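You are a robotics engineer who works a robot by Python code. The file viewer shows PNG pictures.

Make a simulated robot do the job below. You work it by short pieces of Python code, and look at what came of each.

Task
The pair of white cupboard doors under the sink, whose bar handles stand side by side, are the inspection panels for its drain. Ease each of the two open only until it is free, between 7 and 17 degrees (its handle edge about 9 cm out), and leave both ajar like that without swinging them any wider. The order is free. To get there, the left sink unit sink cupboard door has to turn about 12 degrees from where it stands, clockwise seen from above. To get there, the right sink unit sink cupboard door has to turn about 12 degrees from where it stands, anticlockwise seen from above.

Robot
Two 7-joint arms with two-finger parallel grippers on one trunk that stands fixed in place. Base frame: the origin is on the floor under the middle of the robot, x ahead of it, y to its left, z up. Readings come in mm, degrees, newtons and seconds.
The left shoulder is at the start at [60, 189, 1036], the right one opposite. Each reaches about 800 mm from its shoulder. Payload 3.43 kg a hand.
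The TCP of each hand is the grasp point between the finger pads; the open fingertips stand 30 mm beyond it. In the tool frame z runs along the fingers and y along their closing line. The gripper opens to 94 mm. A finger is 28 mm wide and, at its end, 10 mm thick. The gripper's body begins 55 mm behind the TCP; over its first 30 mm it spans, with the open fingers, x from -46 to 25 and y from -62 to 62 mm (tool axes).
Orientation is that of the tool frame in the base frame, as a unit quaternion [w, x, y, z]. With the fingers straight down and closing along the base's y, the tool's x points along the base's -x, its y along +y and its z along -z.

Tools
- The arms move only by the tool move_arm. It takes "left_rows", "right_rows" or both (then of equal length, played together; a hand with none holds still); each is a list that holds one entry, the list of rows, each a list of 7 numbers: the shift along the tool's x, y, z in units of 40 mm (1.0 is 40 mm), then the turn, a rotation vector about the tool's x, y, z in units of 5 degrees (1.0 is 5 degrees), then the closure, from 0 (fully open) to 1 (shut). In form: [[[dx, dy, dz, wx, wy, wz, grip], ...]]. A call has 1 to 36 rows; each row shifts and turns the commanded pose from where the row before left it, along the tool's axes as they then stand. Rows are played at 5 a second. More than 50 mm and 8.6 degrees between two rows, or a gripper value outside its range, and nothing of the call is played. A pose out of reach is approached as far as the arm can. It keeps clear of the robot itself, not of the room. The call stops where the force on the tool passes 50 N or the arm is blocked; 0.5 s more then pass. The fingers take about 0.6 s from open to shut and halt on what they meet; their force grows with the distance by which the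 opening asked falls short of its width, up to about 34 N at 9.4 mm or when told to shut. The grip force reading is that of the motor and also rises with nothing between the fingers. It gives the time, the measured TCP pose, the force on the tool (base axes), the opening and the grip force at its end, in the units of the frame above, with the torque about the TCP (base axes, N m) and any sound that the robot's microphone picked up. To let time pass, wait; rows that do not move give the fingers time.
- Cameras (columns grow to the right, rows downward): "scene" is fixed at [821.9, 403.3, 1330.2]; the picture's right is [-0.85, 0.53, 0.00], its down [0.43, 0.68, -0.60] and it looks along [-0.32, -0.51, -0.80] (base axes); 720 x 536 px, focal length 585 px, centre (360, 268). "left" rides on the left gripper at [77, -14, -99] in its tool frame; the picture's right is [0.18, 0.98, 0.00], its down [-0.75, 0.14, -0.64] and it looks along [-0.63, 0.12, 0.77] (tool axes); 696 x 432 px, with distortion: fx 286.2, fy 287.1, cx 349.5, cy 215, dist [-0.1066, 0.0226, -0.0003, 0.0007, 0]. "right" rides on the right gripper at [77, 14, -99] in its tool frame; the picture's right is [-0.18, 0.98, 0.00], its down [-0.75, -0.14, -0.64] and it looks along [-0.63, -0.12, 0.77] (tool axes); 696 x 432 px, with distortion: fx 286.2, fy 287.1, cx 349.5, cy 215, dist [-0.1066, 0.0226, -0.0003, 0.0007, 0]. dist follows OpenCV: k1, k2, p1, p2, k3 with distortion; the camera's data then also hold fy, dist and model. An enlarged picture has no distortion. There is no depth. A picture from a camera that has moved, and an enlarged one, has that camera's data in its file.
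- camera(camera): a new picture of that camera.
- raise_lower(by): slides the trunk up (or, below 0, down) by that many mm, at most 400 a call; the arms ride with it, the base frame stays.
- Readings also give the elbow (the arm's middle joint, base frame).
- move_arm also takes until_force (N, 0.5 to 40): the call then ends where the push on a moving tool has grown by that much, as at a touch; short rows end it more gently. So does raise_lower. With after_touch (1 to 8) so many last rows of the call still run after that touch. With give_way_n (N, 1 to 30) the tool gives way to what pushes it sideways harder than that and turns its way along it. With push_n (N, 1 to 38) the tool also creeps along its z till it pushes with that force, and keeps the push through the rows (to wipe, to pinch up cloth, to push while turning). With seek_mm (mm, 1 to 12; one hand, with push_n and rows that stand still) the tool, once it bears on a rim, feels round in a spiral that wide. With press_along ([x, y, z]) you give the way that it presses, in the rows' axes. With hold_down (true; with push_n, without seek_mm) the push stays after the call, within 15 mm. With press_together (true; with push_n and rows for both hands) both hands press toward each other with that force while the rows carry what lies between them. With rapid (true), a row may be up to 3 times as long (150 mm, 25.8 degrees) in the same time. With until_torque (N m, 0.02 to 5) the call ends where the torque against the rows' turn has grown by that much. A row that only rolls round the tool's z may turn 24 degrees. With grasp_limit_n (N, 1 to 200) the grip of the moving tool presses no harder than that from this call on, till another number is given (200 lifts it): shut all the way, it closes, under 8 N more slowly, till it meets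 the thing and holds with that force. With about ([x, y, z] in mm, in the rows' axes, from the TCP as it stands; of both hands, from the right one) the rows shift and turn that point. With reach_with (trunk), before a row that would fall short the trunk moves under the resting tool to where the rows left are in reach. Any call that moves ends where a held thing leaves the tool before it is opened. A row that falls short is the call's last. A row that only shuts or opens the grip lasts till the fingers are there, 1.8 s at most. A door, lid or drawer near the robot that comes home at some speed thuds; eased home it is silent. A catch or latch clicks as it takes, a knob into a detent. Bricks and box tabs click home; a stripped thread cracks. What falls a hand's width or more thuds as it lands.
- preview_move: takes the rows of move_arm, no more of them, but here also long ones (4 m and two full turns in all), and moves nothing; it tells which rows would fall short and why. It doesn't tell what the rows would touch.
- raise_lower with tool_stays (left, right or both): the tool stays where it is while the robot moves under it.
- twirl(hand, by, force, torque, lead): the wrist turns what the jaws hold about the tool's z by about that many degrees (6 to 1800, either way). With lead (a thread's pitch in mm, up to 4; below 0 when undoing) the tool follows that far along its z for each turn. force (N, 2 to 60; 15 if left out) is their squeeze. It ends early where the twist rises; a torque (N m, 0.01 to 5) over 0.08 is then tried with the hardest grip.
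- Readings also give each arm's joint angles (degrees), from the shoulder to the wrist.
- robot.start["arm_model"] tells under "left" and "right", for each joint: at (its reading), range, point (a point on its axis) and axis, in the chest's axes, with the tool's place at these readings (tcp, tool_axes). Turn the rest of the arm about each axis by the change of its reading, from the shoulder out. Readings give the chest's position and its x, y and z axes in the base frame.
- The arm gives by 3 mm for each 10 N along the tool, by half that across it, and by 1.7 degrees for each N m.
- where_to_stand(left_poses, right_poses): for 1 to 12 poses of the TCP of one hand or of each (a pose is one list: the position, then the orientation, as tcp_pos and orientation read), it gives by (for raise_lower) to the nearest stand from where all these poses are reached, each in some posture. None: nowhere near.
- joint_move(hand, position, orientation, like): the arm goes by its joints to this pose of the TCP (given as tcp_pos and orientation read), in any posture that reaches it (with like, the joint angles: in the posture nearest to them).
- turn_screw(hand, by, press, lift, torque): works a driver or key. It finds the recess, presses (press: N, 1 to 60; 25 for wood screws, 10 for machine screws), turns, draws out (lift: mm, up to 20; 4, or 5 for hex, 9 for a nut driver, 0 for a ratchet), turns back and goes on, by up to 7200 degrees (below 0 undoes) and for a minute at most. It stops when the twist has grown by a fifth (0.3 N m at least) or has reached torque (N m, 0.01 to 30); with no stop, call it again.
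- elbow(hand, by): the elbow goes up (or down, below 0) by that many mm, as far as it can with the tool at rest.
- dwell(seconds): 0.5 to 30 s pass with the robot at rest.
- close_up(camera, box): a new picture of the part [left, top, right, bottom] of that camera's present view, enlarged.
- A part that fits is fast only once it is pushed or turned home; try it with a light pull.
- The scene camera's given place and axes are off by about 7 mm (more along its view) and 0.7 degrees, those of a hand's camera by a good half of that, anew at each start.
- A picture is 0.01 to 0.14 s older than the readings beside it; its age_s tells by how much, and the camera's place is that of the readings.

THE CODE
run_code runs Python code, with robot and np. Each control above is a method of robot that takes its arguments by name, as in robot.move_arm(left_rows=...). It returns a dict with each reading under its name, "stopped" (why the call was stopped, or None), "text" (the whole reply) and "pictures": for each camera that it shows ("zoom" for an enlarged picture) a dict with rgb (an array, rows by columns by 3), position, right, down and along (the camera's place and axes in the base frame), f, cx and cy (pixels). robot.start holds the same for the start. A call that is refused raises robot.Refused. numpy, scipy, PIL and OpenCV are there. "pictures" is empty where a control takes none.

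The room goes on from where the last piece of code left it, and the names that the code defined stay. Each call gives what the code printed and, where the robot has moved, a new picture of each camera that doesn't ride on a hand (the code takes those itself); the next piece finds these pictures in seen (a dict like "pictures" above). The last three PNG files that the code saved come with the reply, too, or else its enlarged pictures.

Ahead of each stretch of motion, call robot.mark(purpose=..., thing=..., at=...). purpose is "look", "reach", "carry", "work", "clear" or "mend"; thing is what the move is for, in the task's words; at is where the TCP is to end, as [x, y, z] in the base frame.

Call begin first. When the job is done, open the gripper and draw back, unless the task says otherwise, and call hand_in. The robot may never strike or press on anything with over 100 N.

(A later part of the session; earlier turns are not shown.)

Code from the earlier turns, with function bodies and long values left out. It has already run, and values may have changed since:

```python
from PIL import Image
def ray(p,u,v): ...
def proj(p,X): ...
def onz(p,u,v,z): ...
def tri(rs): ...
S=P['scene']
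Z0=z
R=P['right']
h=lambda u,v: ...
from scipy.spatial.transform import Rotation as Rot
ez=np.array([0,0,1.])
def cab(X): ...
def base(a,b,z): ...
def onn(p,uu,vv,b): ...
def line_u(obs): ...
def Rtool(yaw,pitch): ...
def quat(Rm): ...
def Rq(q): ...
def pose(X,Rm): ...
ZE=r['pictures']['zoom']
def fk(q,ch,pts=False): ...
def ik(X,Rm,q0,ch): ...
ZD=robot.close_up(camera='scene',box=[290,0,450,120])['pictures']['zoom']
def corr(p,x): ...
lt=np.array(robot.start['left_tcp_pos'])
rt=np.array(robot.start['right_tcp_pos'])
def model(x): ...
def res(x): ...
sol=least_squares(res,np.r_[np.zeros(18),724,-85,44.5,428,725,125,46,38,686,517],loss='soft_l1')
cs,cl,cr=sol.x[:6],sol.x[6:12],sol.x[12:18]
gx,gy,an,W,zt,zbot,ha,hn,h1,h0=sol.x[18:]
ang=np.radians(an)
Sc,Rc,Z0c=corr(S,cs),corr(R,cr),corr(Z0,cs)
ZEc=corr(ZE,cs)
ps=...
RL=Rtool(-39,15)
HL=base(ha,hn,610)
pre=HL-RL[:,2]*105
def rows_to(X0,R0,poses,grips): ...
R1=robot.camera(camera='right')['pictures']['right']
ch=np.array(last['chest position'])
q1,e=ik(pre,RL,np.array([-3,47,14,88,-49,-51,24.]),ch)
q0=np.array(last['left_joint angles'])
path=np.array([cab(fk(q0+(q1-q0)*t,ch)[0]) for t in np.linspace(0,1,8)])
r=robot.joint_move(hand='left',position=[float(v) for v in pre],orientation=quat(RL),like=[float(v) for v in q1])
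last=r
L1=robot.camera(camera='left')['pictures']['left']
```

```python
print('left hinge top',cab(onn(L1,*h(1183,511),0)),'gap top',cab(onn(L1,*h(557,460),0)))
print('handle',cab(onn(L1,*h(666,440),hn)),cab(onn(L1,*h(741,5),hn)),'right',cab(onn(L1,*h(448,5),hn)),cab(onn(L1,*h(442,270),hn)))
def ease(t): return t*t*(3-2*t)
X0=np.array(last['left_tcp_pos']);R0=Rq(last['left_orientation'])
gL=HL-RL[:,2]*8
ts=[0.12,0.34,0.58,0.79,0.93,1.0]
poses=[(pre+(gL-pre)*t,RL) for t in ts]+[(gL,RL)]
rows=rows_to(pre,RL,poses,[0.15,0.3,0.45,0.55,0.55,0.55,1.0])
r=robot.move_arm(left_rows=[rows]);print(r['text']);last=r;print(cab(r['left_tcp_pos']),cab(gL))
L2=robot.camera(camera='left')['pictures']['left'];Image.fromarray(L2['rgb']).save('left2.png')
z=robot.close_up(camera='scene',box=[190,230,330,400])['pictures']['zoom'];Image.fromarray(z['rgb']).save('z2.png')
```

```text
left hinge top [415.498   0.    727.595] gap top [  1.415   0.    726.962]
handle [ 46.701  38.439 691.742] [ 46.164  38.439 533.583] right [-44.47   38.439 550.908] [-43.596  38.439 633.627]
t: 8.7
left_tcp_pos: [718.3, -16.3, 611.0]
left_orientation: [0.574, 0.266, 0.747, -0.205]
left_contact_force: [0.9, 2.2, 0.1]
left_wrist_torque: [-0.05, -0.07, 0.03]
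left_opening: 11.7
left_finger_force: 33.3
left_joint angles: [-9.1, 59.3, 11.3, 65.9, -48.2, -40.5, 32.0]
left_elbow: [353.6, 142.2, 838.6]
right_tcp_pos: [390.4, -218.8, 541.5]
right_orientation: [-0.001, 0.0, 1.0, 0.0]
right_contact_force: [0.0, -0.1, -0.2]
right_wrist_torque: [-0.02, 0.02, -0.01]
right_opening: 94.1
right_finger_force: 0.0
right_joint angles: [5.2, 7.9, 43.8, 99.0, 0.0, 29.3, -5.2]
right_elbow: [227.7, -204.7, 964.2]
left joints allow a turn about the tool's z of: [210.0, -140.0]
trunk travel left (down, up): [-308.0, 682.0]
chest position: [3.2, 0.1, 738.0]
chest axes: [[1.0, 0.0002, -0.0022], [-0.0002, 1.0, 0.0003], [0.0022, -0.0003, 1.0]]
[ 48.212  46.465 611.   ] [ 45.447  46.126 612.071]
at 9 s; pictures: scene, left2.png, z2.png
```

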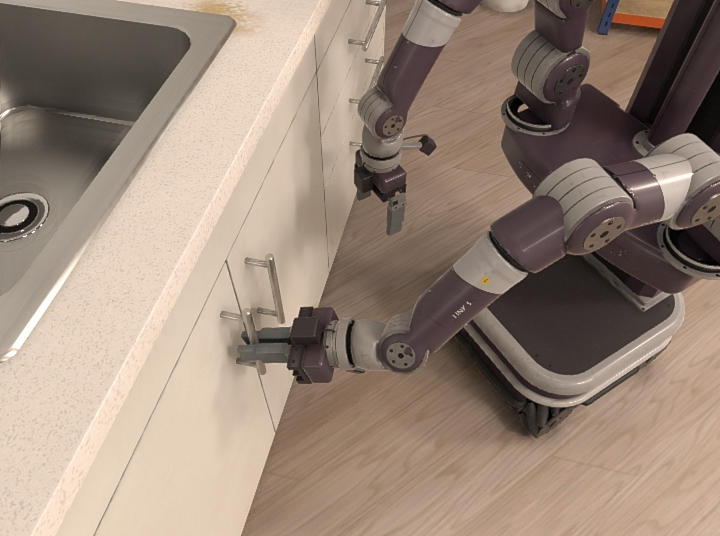

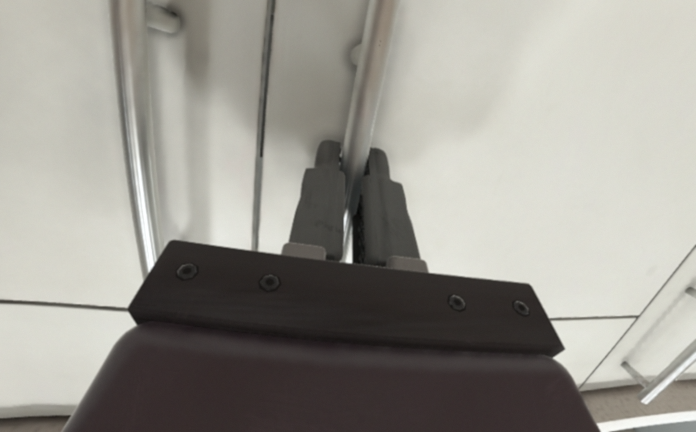

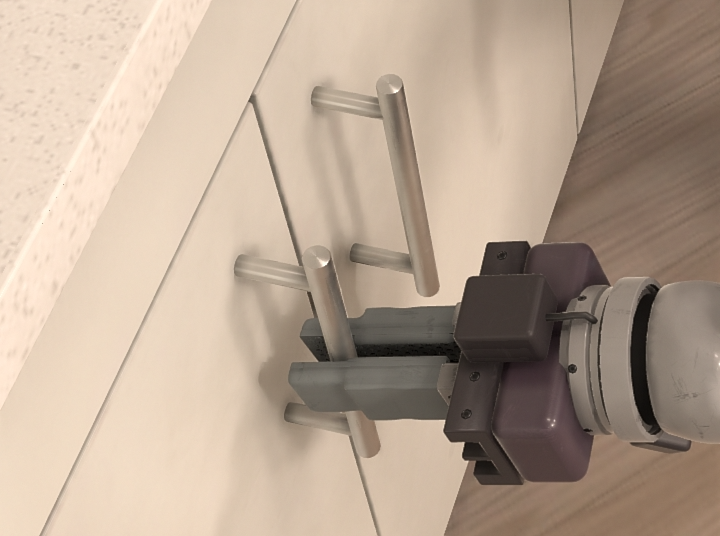

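```python
def arc(X0,R0,hinge,deg,N):
    out=[]
    for i in range(1,N+1):
        Rz=Rot.from_rotvec([0,0,np.radians(deg*ease(i/N))]).as_matrix()
        out.append((hinge+Rz@(X0-hinge),Rz@R0))
    return out
X0=np.array(last['left_tcp_pos']);R0=Rq(last['left_orientation']);XL0=X0.copy()
hingeL=base(420,-6,610)
poses=arc(X0,R0,hingeL,-12,14)
robot.mark(purpose='work',thing='left sink cupboard door',at=[float(v) for v in poses[-1][0]])
r=robot.move_arm(left_rows=[rows_to(X0,R0,poses,[1]*14)],give_way_n=10);print(r['text']);last=r;print(cab(r['left_tcp_pos']),cab(poses[-1][0]))
L3=robot.camera(camera='left')['pictures']['left'];Image.fromarray(L3['rgb']).save('left3.png')
Z3=robot.close_up(camera='scene',box=[200,230,400,420])['pictures']['zoom'];Image.fromarray(Z3['rgb']).save('z3.png')
```

```text
t: 11.9
left_tcp_pos: [677.1, 49.9, 612.2]
left_orientation: [0.55, 0.34, 0.716, -0.261]
left_contact_force: [1.0, 0.8, 0.6]
left_wrist_torque: [-0.26, -0.39, 0.03]
left_opening: 11.8
left_finger_force: 33.5
left_joint angles: [1.7, 55.9, 12.4, 72.3, -69.2, -55.2, 37.8]
left_elbow: [351.6, 197.1, 854.1]
right_tcp_pos: [390.5, -218.8, 541.2]
right_orientation: [-0.001, 0.0, 1.0, 0.0]
right_contact_force: [-0.6, 0.7, 0.6]
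right_wrist_torque: [0.03, 0.0, 0.0]
right_opening: 94.1
right_finger_force: 0.1
right_joint angles: [5.2, 8.0, 43.8, 99.0, 0.0, 29.3, -5.2]
right_elbow: [226.5, -202.7, 963.2]
left joints allow a turn about the tool's z of: [220.0, -130.0]
trunk travel left (down, up): [-308.0, 682.0]
chest position: [3.2, 0.2, 738.0]
chest axes: [[1.0, -0.0001, -0.0022], [0.0001, 1.0, 0.0], [0.0022, 0.0, 1.0]]
[ 66.08  122.364 612.2  ] [ 67.245 122.618 611.   ]
at 12 s; pictures: scene, left3.png, z3.png
```

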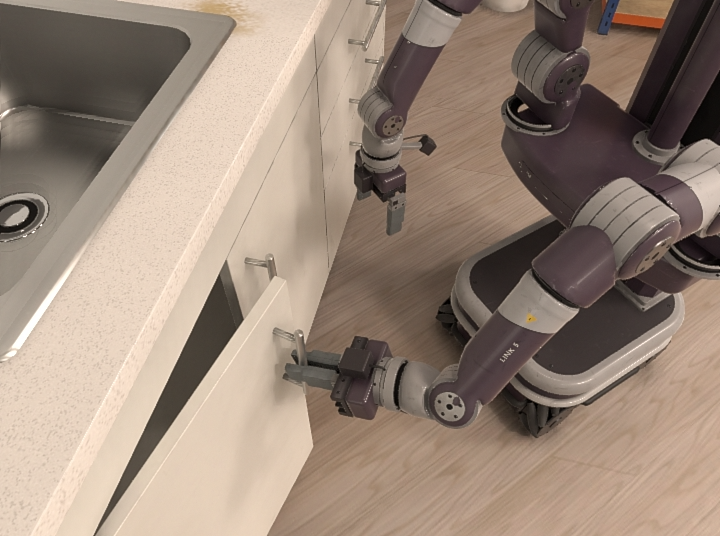

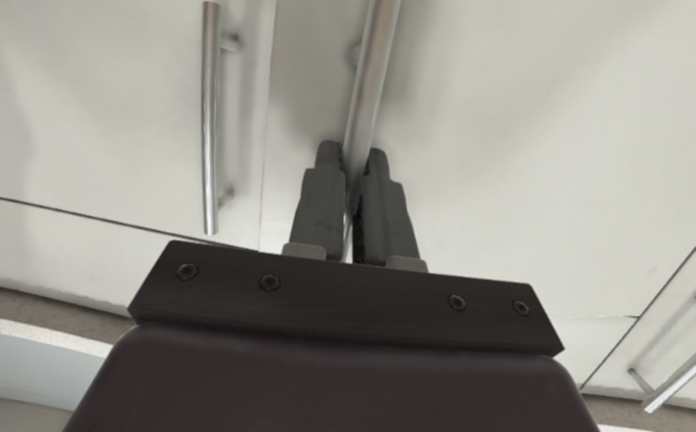

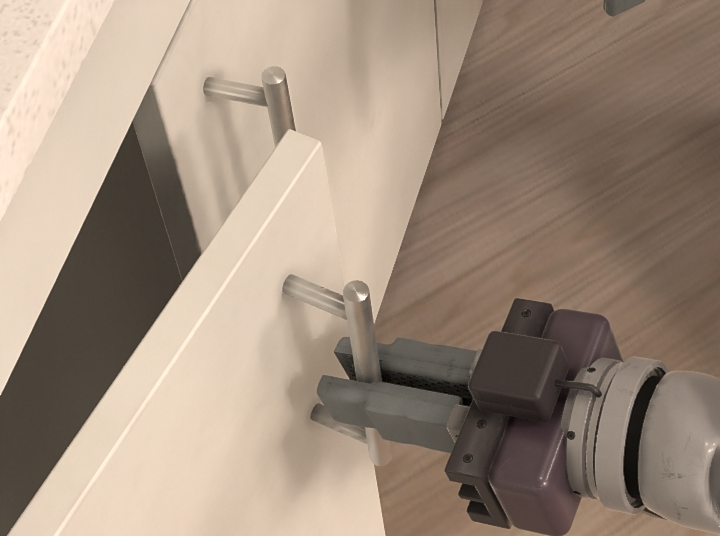

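```python
Z3c=corr(Z3,cs)
a=cab(onz(Z3c,321,143,zt-2));b=cab(onz(Z3c,54,535,zt-2));angL=np.degrees(np.arctan2(a[1]-b[1],b[0]-a[0]));print(a,b,angL)
print('left handle top',cab(onz(Z3c,356,291,h1)))
X,e=tri([ray(L3,211,232),ray(Z3c,274,76)]);print('right handle top',cab(X),e, cab(onn(L3,211,4,hn)),cab(onn(L2,127,5,hn)),cab(onn(L2,149,260,hn)))
assert 10<angL<14
X0=np.array(last['left_tcp_pos']);R0=Rq(last['left_orientation'])
back=-R0[:,2].copy();back[2]=0;back/=np.linalg.norm(back)
poses=[(X0,R0)]+[(X0+back*d+ez*d*0.15,R0) for d in (10,30,50)]
robot.mark(purpose='clear',thing='left sink cupboard door handle',at=[float(v) for v in poses[-1][0]])
r=robot.move_arm(left_rows=[rows_to(X0,R0,poses,[0.5]*4)]);print(r['text']);last=r;print(cab(r['left_tcp_pos']),cab(poses[-1][0]))
L4=robot.camera(camera='left')['pictures']['left'];Image.fromarray(L4['rgb']).resize((1392,864),Image.LANCZOS).save('left4.png')
Z4=robot.close_up(camera='scene',box=[200,230,400,420])['pictures']['zoom'];Image.fromarray(Z4['rgb']).save('z4.png')
```

```text
[ 10.631  85.029 728.894] [211.783  43.195 728.894] 11.748477987836022
left handle top [ 60.642 114.078 692.474]
right handle top [-44.88   37.802 693.097] [np.float64(1.8898158320857654), np.float64(1.8898158320859337)] [-42.803  38.439 527.486] [-41.849  38.439 547.612] [-43.618  38.439 653.777]
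t: 13.4
left_tcp_pos: [645.3, 86.8, 618.6]
left_orientation: [0.55, 0.34, 0.717, -0.262]
left_contact_force: [-0.1, 0.0, 0.7]
left_wrist_torque: [0.05, -0.03, 0.0]
left_opening: 46.5
left_finger_force: 0.0
left_joint angles: [6.5, 49.5, 15.8, 80.1, -70.7, -59.5, 33.7]
left_elbow: [339.3, 219.9, 875.6]
right_tcp_pos: [390.5, -218.8, 541.3]
right_orientation: [-0.001, 0.0, 1.0, 0.0]
right_contact_force: [-0.6, 0.2, -0.3]
right_wrist_torque: [0.01, 0.0, -0.01]
right_opening: 94.1
right_finger_force: 0.0
right_joint angles: [5.2, 8.0, 43.8, 98.9, 0.0, 29.3, -5.2]
right_elbow: [229.3, -202.5, 963.7]
left joints allow a turn about the tool's z of: [230.0, -140.0]
trunk travel left (down, up): [-308.0, 682.0]
chest position: [3.1, 0.3, 738.0]
chest axes: [[1.0, -0.0001, -0.002], [0.0001, 1.0, 0.0], [0.002, 0.0, 1.0]]
[ 69.808 170.933 618.6  ] [ 71.247 172.096 619.7  ]
at 13 s; pictures: scene, left4.png, z4.png
```

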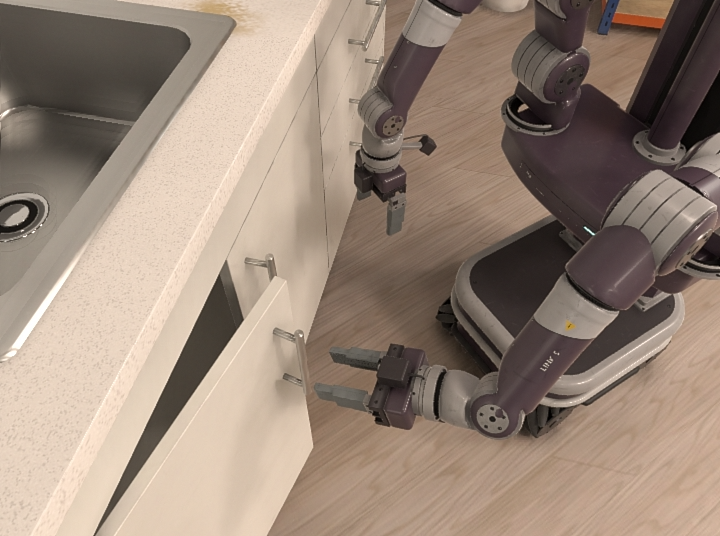

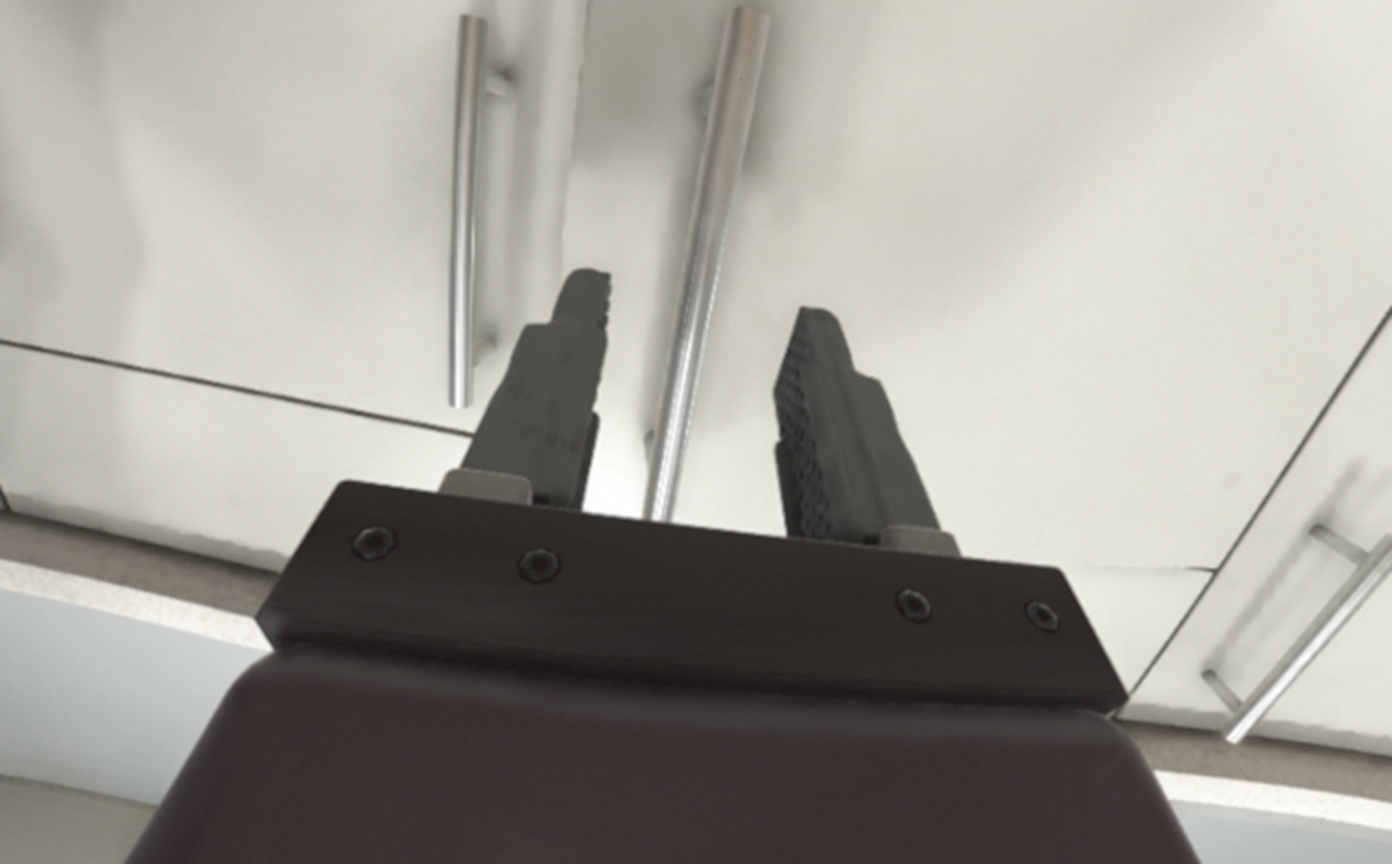

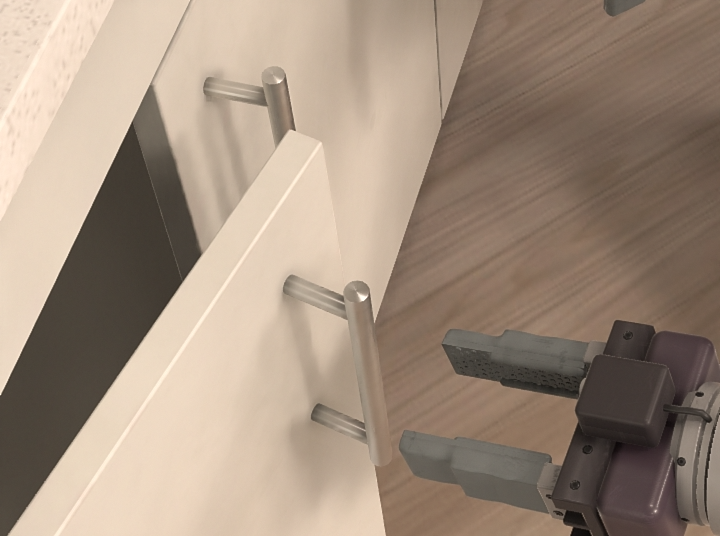

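```python
print('right handle',cab(onn(L4,*h(460,405),hn)),cab(onn(L4,*h(474,19),hn)))
RR=Rtool(-31,15);HR=base(-44,hn,610);gR=HR-RR[:,2]*8;print(cab(gR))
wp=[(58,179,621,-48.5),(26,183,624,-43.5),(-14,179,627,-38),(-48,160,628,-33.5),(-63,128,626,-31),(-59,96,622,-31),(-52,70,617,-31),(-47.7,53,613.5,-31)]
poses=[(base(a,b,zz),Rtool(y,15)) for a,b,zz,y in wp]+[(gR,RR)]*2
X0=np.array(last['left_tcp_pos']);R0=Rq(last['left_orientation'])
pts=np.array([[x,y,zz] for x in(-14,14) for y in(-38,-23,23,38) for zz in np.linspace(-55,30,9)]+[[x,y,zz] for x in(-46,25) for y in np.linspace(-62,62,9) for zz in(-55,-70,-85,-110)])
obs=np.array([[10.6+s*0.979,85-s*0.204] for s in range(0,300,5)]+[[7,67],[9,76]]+[[61.5+6*np.cos(t),114+6*np.sin(t)] for t in np.linspace(0,6.28,12)])
allp=[(X0,R0)]+poses;cl_=[]
for (Xa,Ra),(Xb,Rb) in zip(allp,allp[1:]):
    m=1e9
    for t in np.linspace(0,1,5):
        w=np.array([cab(v)[:2] for v in (1-t)*(Xa+pts@Ra.T)+t*(Xb+pts@Rb.T)])
        m=min(m,np.linalg.norm(w[:,None]-obs[None],axis=2).min())
    cl_.append(m)
print(np.round(cl_));assert min(cl_)>14
robot.mark(purpose='reach',thing='right sink cupboard door handle',at=[float(v) for v in gR])
r=robot.move_arm(left_rows=[rows_to(X0,R0,poses,[0.5]*9+[1])]);print(r['text']);last=r;print(cab(r['left_tcp_pos']))
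L5=robot.camera(camera='left')['pictures']['left'];Image.fromarray(L5['rgb']).save('left5.png')
Z5=robot.close_up(camera='scene',box=[200,230,400,420])['pictures']['zoom'];Image.fromarray(Z5['rgb']).save('z5.png')
```

```text
right handle [-43.158  38.439 692.096] [-42.846  38.439 527.896]
[-45.851  45.942 612.071]
[26. 28. 32. 44. 35. 22. 19. 19. 17. 17.]
t: 16.2
left_tcp_pos: [651.7, -84.3, 614.0]
left_orientation: [0.586, 0.214, 0.764, -0.164]
left_contact_force: [-4.9, -2.3, 0.0]
left_wrist_torque: [-0.23, -0.2, -0.14]
left_opening: 11.7
left_finger_force: 34.0
left_joint angles: [-21.9, 46.8, 20.7, 79.0, -13.6, -42.3, 7.7]
left_elbow: [316.2, 84.4, 875.0]
right_tcp_pos: [390.3, -219.1, 541.2]
right_orientation: [-0.001, 0.0, 1.0, 0.0]
right_contact_force: [0.1, -0.1, -0.7]
right_wrist_torque: [-0.01, 0.01, 0.03]
right_opening: 94.1
right_finger_force: 0.1
right_joint angles: [5.2, 8.1, 43.8, 98.9, 0.0, 29.3, -5.2]
right_elbow: [229.3, -202.5, 963.7]
left joints allow a turn about the tool's z of: [180.0, -160.0]
trunk travel left (down, up): [-308.0, 682.0]
chest position: [2.4, -2.1, 736.9]
chest axes: [[1.0, -0.0001, -0.0014], [0.0001, 1.0, 0.0009], [0.0014, -0.0009, 1.0]]
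[-46.967  45.714 614.   ]
at 16 s; pictures: scene, left5.png, z5.png
```

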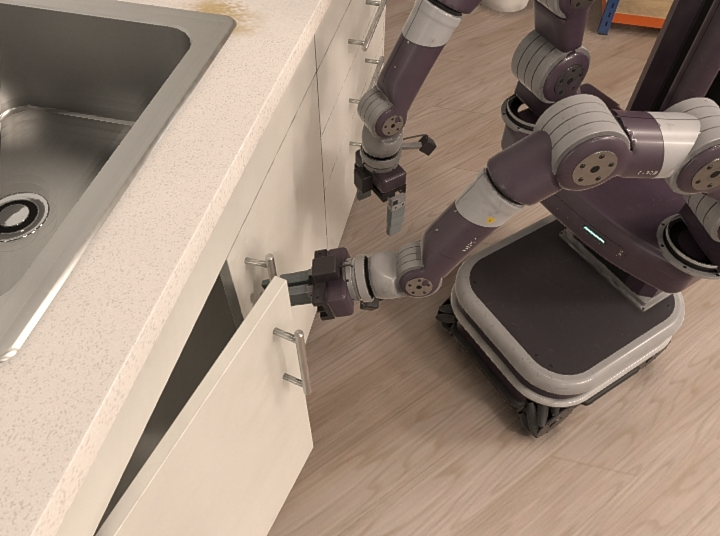

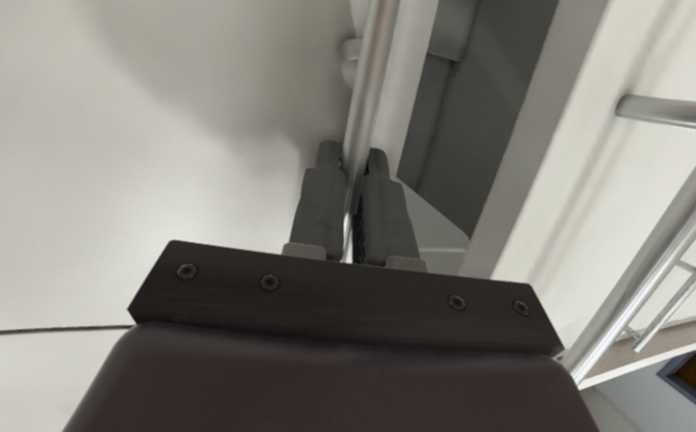

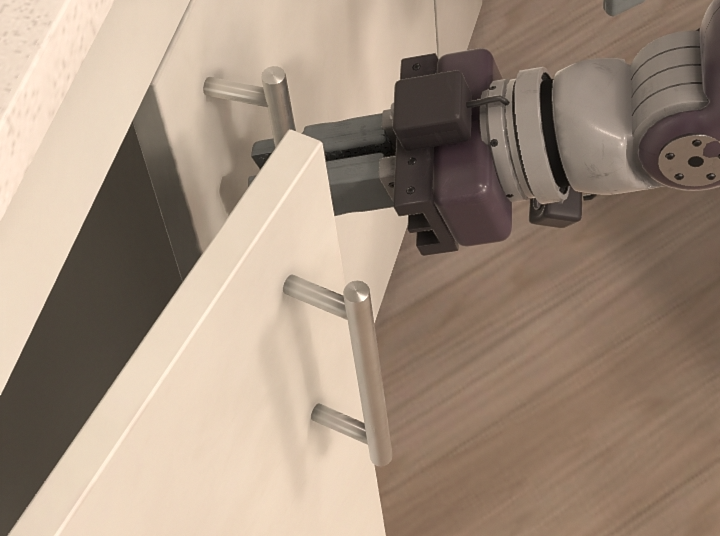

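```python
X0=np.array(last['left_tcp_pos']);R0=Rq(last['left_orientation']);XR0=X0.copy()
hingeR=base(-420,-6,610)
poses=arc(X0,R0,hingeR,12,14)
robot.mark(purpose='work',thing='right sink cupboard door',at=[float(v) for v in poses[-1][0]])
r=robot.move_arm(left_rows=[rows_to(X0,R0,poses,[1]*14)],give_way_n=10);print(r['text']);last=r;print(cab(r['left_tcp_pos']),cab(poses[-1][0]))
L6=robot.camera(camera='left')['pictures']['left'];Image.fromarray(L6['rgb']).save('left6.png')
R6=robot.camera(camera='right')['pictures']['right'];Image.fromarray(R6['rgb']).save('right6.png')
Z6=robot.close_up(camera='scene',box=[180,130,440,400])['pictures']['zoom'];Image.fromarray(Z6['rgb']).save('z6.png')
```

```text
t: 19.3
left_tcp_pos: [584.3, -43.1, 613.1]
left_orientation: [0.602, 0.133, 0.781, -0.103]
left_contact_force: [-0.4, -3.6, 0.0]
left_wrist_torque: [0.04, -0.03, 0.1]
left_opening: 11.7
left_finger_force: 34.0
left_joint angles: [-26.1, 34.2, 29.5, 95.7, 7.9, -54.9, -2.9]
left_elbow: [282.2, 80.1, 907.8]
right_tcp_pos: [390.4, -219.2, 541.1]
right_orientation: [-0.001, 0.0, 1.0, 0.0]
right_contact_force: [-0.3, -0.2, -0.3]
right_wrist_torque: [-0.02, 0.03, 0.02]
right_opening: 94.1
right_finger_force: 0.0
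right_joint angles: [5.2, 8.1, 43.8, 98.9, 0.0, 29.3, -5.2]
right_elbow: [229.3, -202.5, 963.7]
left joints allow a turn about the tool's z of: [170.0, -170.0]
trunk travel left (down, up): [-308.0, 682.0]
chest position: [2.5, -2.1, 736.8]
chest axes: [[1.0, 0.0, -0.0015], [0.0, 1.0, 0.0009], [0.0015, -0.0009, 1.0]]
[-65.3   122.552 613.1  ] [-65.87  122.142 614.   ]
at 19 s; pictures: scene, left6.png, right6.png, z6.png
```

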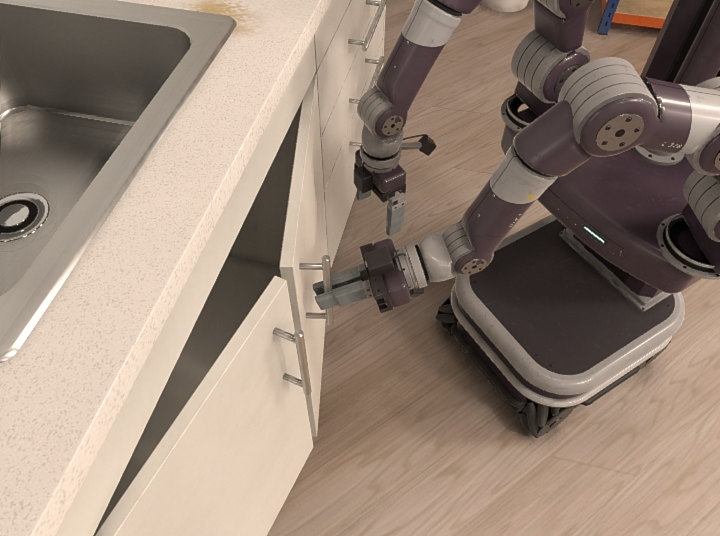

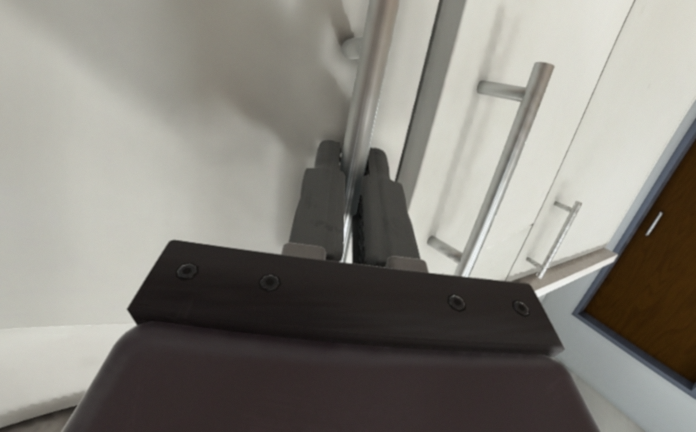

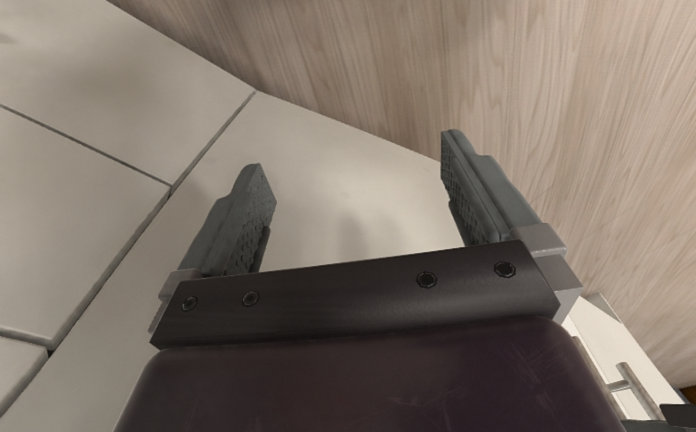

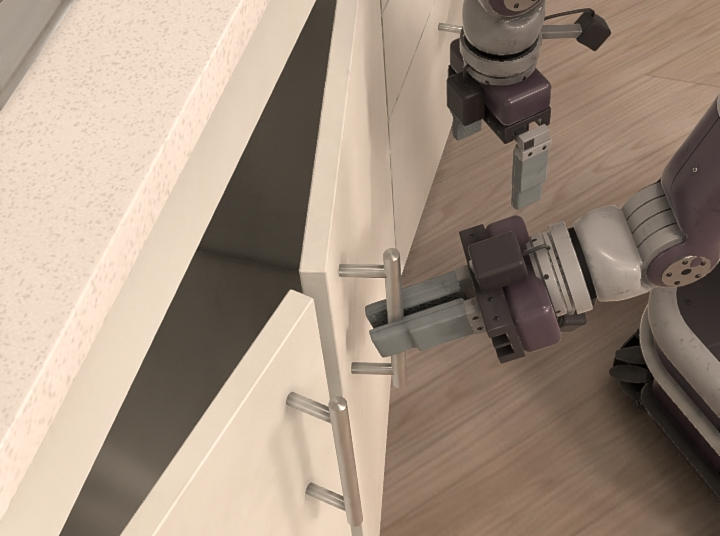

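```python
Z6c=corr(Z6,cs)
a=cab(onz(Z6c,325,273,zt-2));b=cab(onz(Z6c,357,0,zt-2));angR=np.degrees(np.arctan2(a[1]-b[1],a[0]-b[0]));print(a,b,angR)
assert 10<angR<14
X0=np.array(last['left_tcp_pos']);R0=Rq(last['left_orientation'])
back=-R0[:,2].copy();back[2]=0;back/=np.linalg.norm(back)
poses=[(X0,R0)]+[(X0+back*d+ez*d*0.2+R0[:,1]*s,R0) for d,s in ((10,0),(34,0),(66,10),(94,28),(110,42),(114,46))]
robot.mark(purpose='clear',thing='right sink cupboard door handle',at=[float(v) for v in poses[-1][0]])
r=robot.move_arm(left_rows=[rows_to(X0,R0,poses,[0.58,0.58,0.5,0.25,0,0,0])]);print(r['text']);last=r;print(cab(r['left_tcp_pos']))
L7=robot.camera(camera='left')['pictures']['left'];Image.fromarray(L7['rgb']).save('left7.png')
Z7=robot.close_up(camera='scene',box=[180,130,440,400])['pictures']['zoom'];Image.fromarray(Z7['rgb']).save('z7.png')
```

```text
[-11.403  86.274 728.894] [-277.658   28.489  728.894] 12.244960339925585
t: 21.4
left_tcp_pos: [493.2, 39.3, 638.2]
left_orientation: [0.599, 0.133, 0.783, -0.101]
left_contact_force: [0.1, -0.2, -0.1]
left_wrist_torque: [-0.02, -0.01, -0.01]
left_opening: 93.6
left_finger_force: 0.0
left_joint angles: [-18.8, 15.4, 38.2, 119.1, -0.6, -67.7, 0.0]
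left_elbow: [239.3, 128.2, 955.9]
right_tcp_pos: [390.4, -218.9, 541.2]
right_orientation: [-0.001, 0.0, 1.0, 0.0]
right_contact_force: [1.0, 0.6, -0.2]
right_wrist_torque: [0.02, 0.01, -0.01]
right_opening: 94.1
right_finger_force: 0.1
right_joint angles: [5.2, 8.1, 43.7, 98.9, 0.0, 29.3, -5.2]
right_elbow: [229.3, -202.5, 963.7]
left joints allow a turn about the tool's z of: [170.0, -170.0]
trunk travel left (down, up): [-308.0, 682.0]
chest position: [2.4, -1.7, 736.8]
chest axes: [[1.0, 0.0, -0.0014], [0.0, 1.0, 0.0004], [0.0014, -0.0004, 1.0]]
[-71.144 245.25  638.2  ]
at 21 s; pictures: scene, left7.png, z7.png
```

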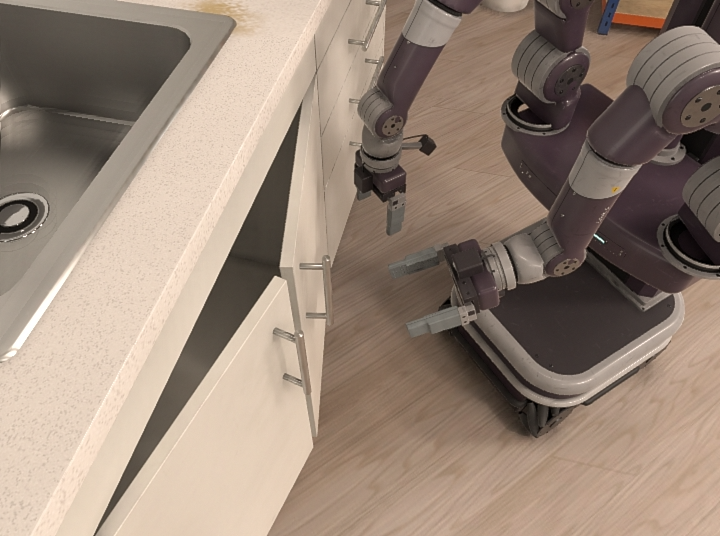

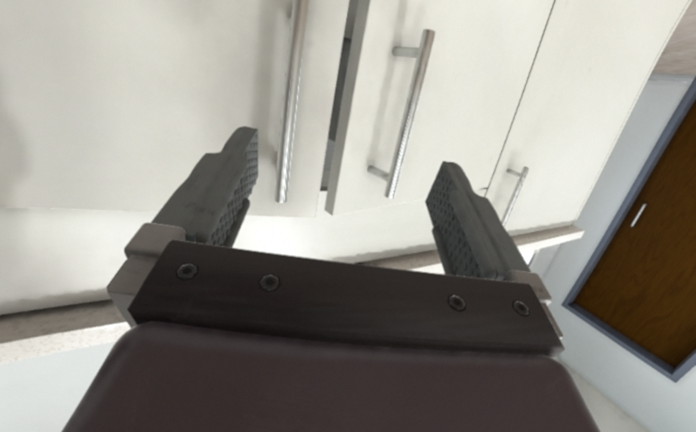

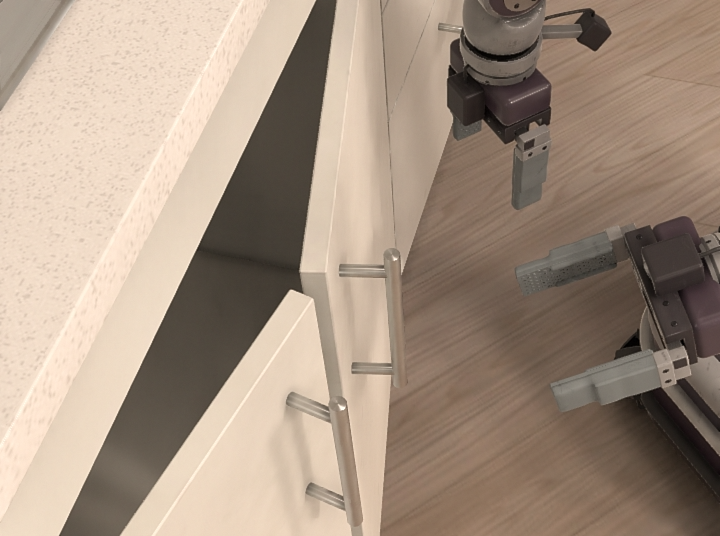

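Request:
hand_in()

```text
Handed in.
```

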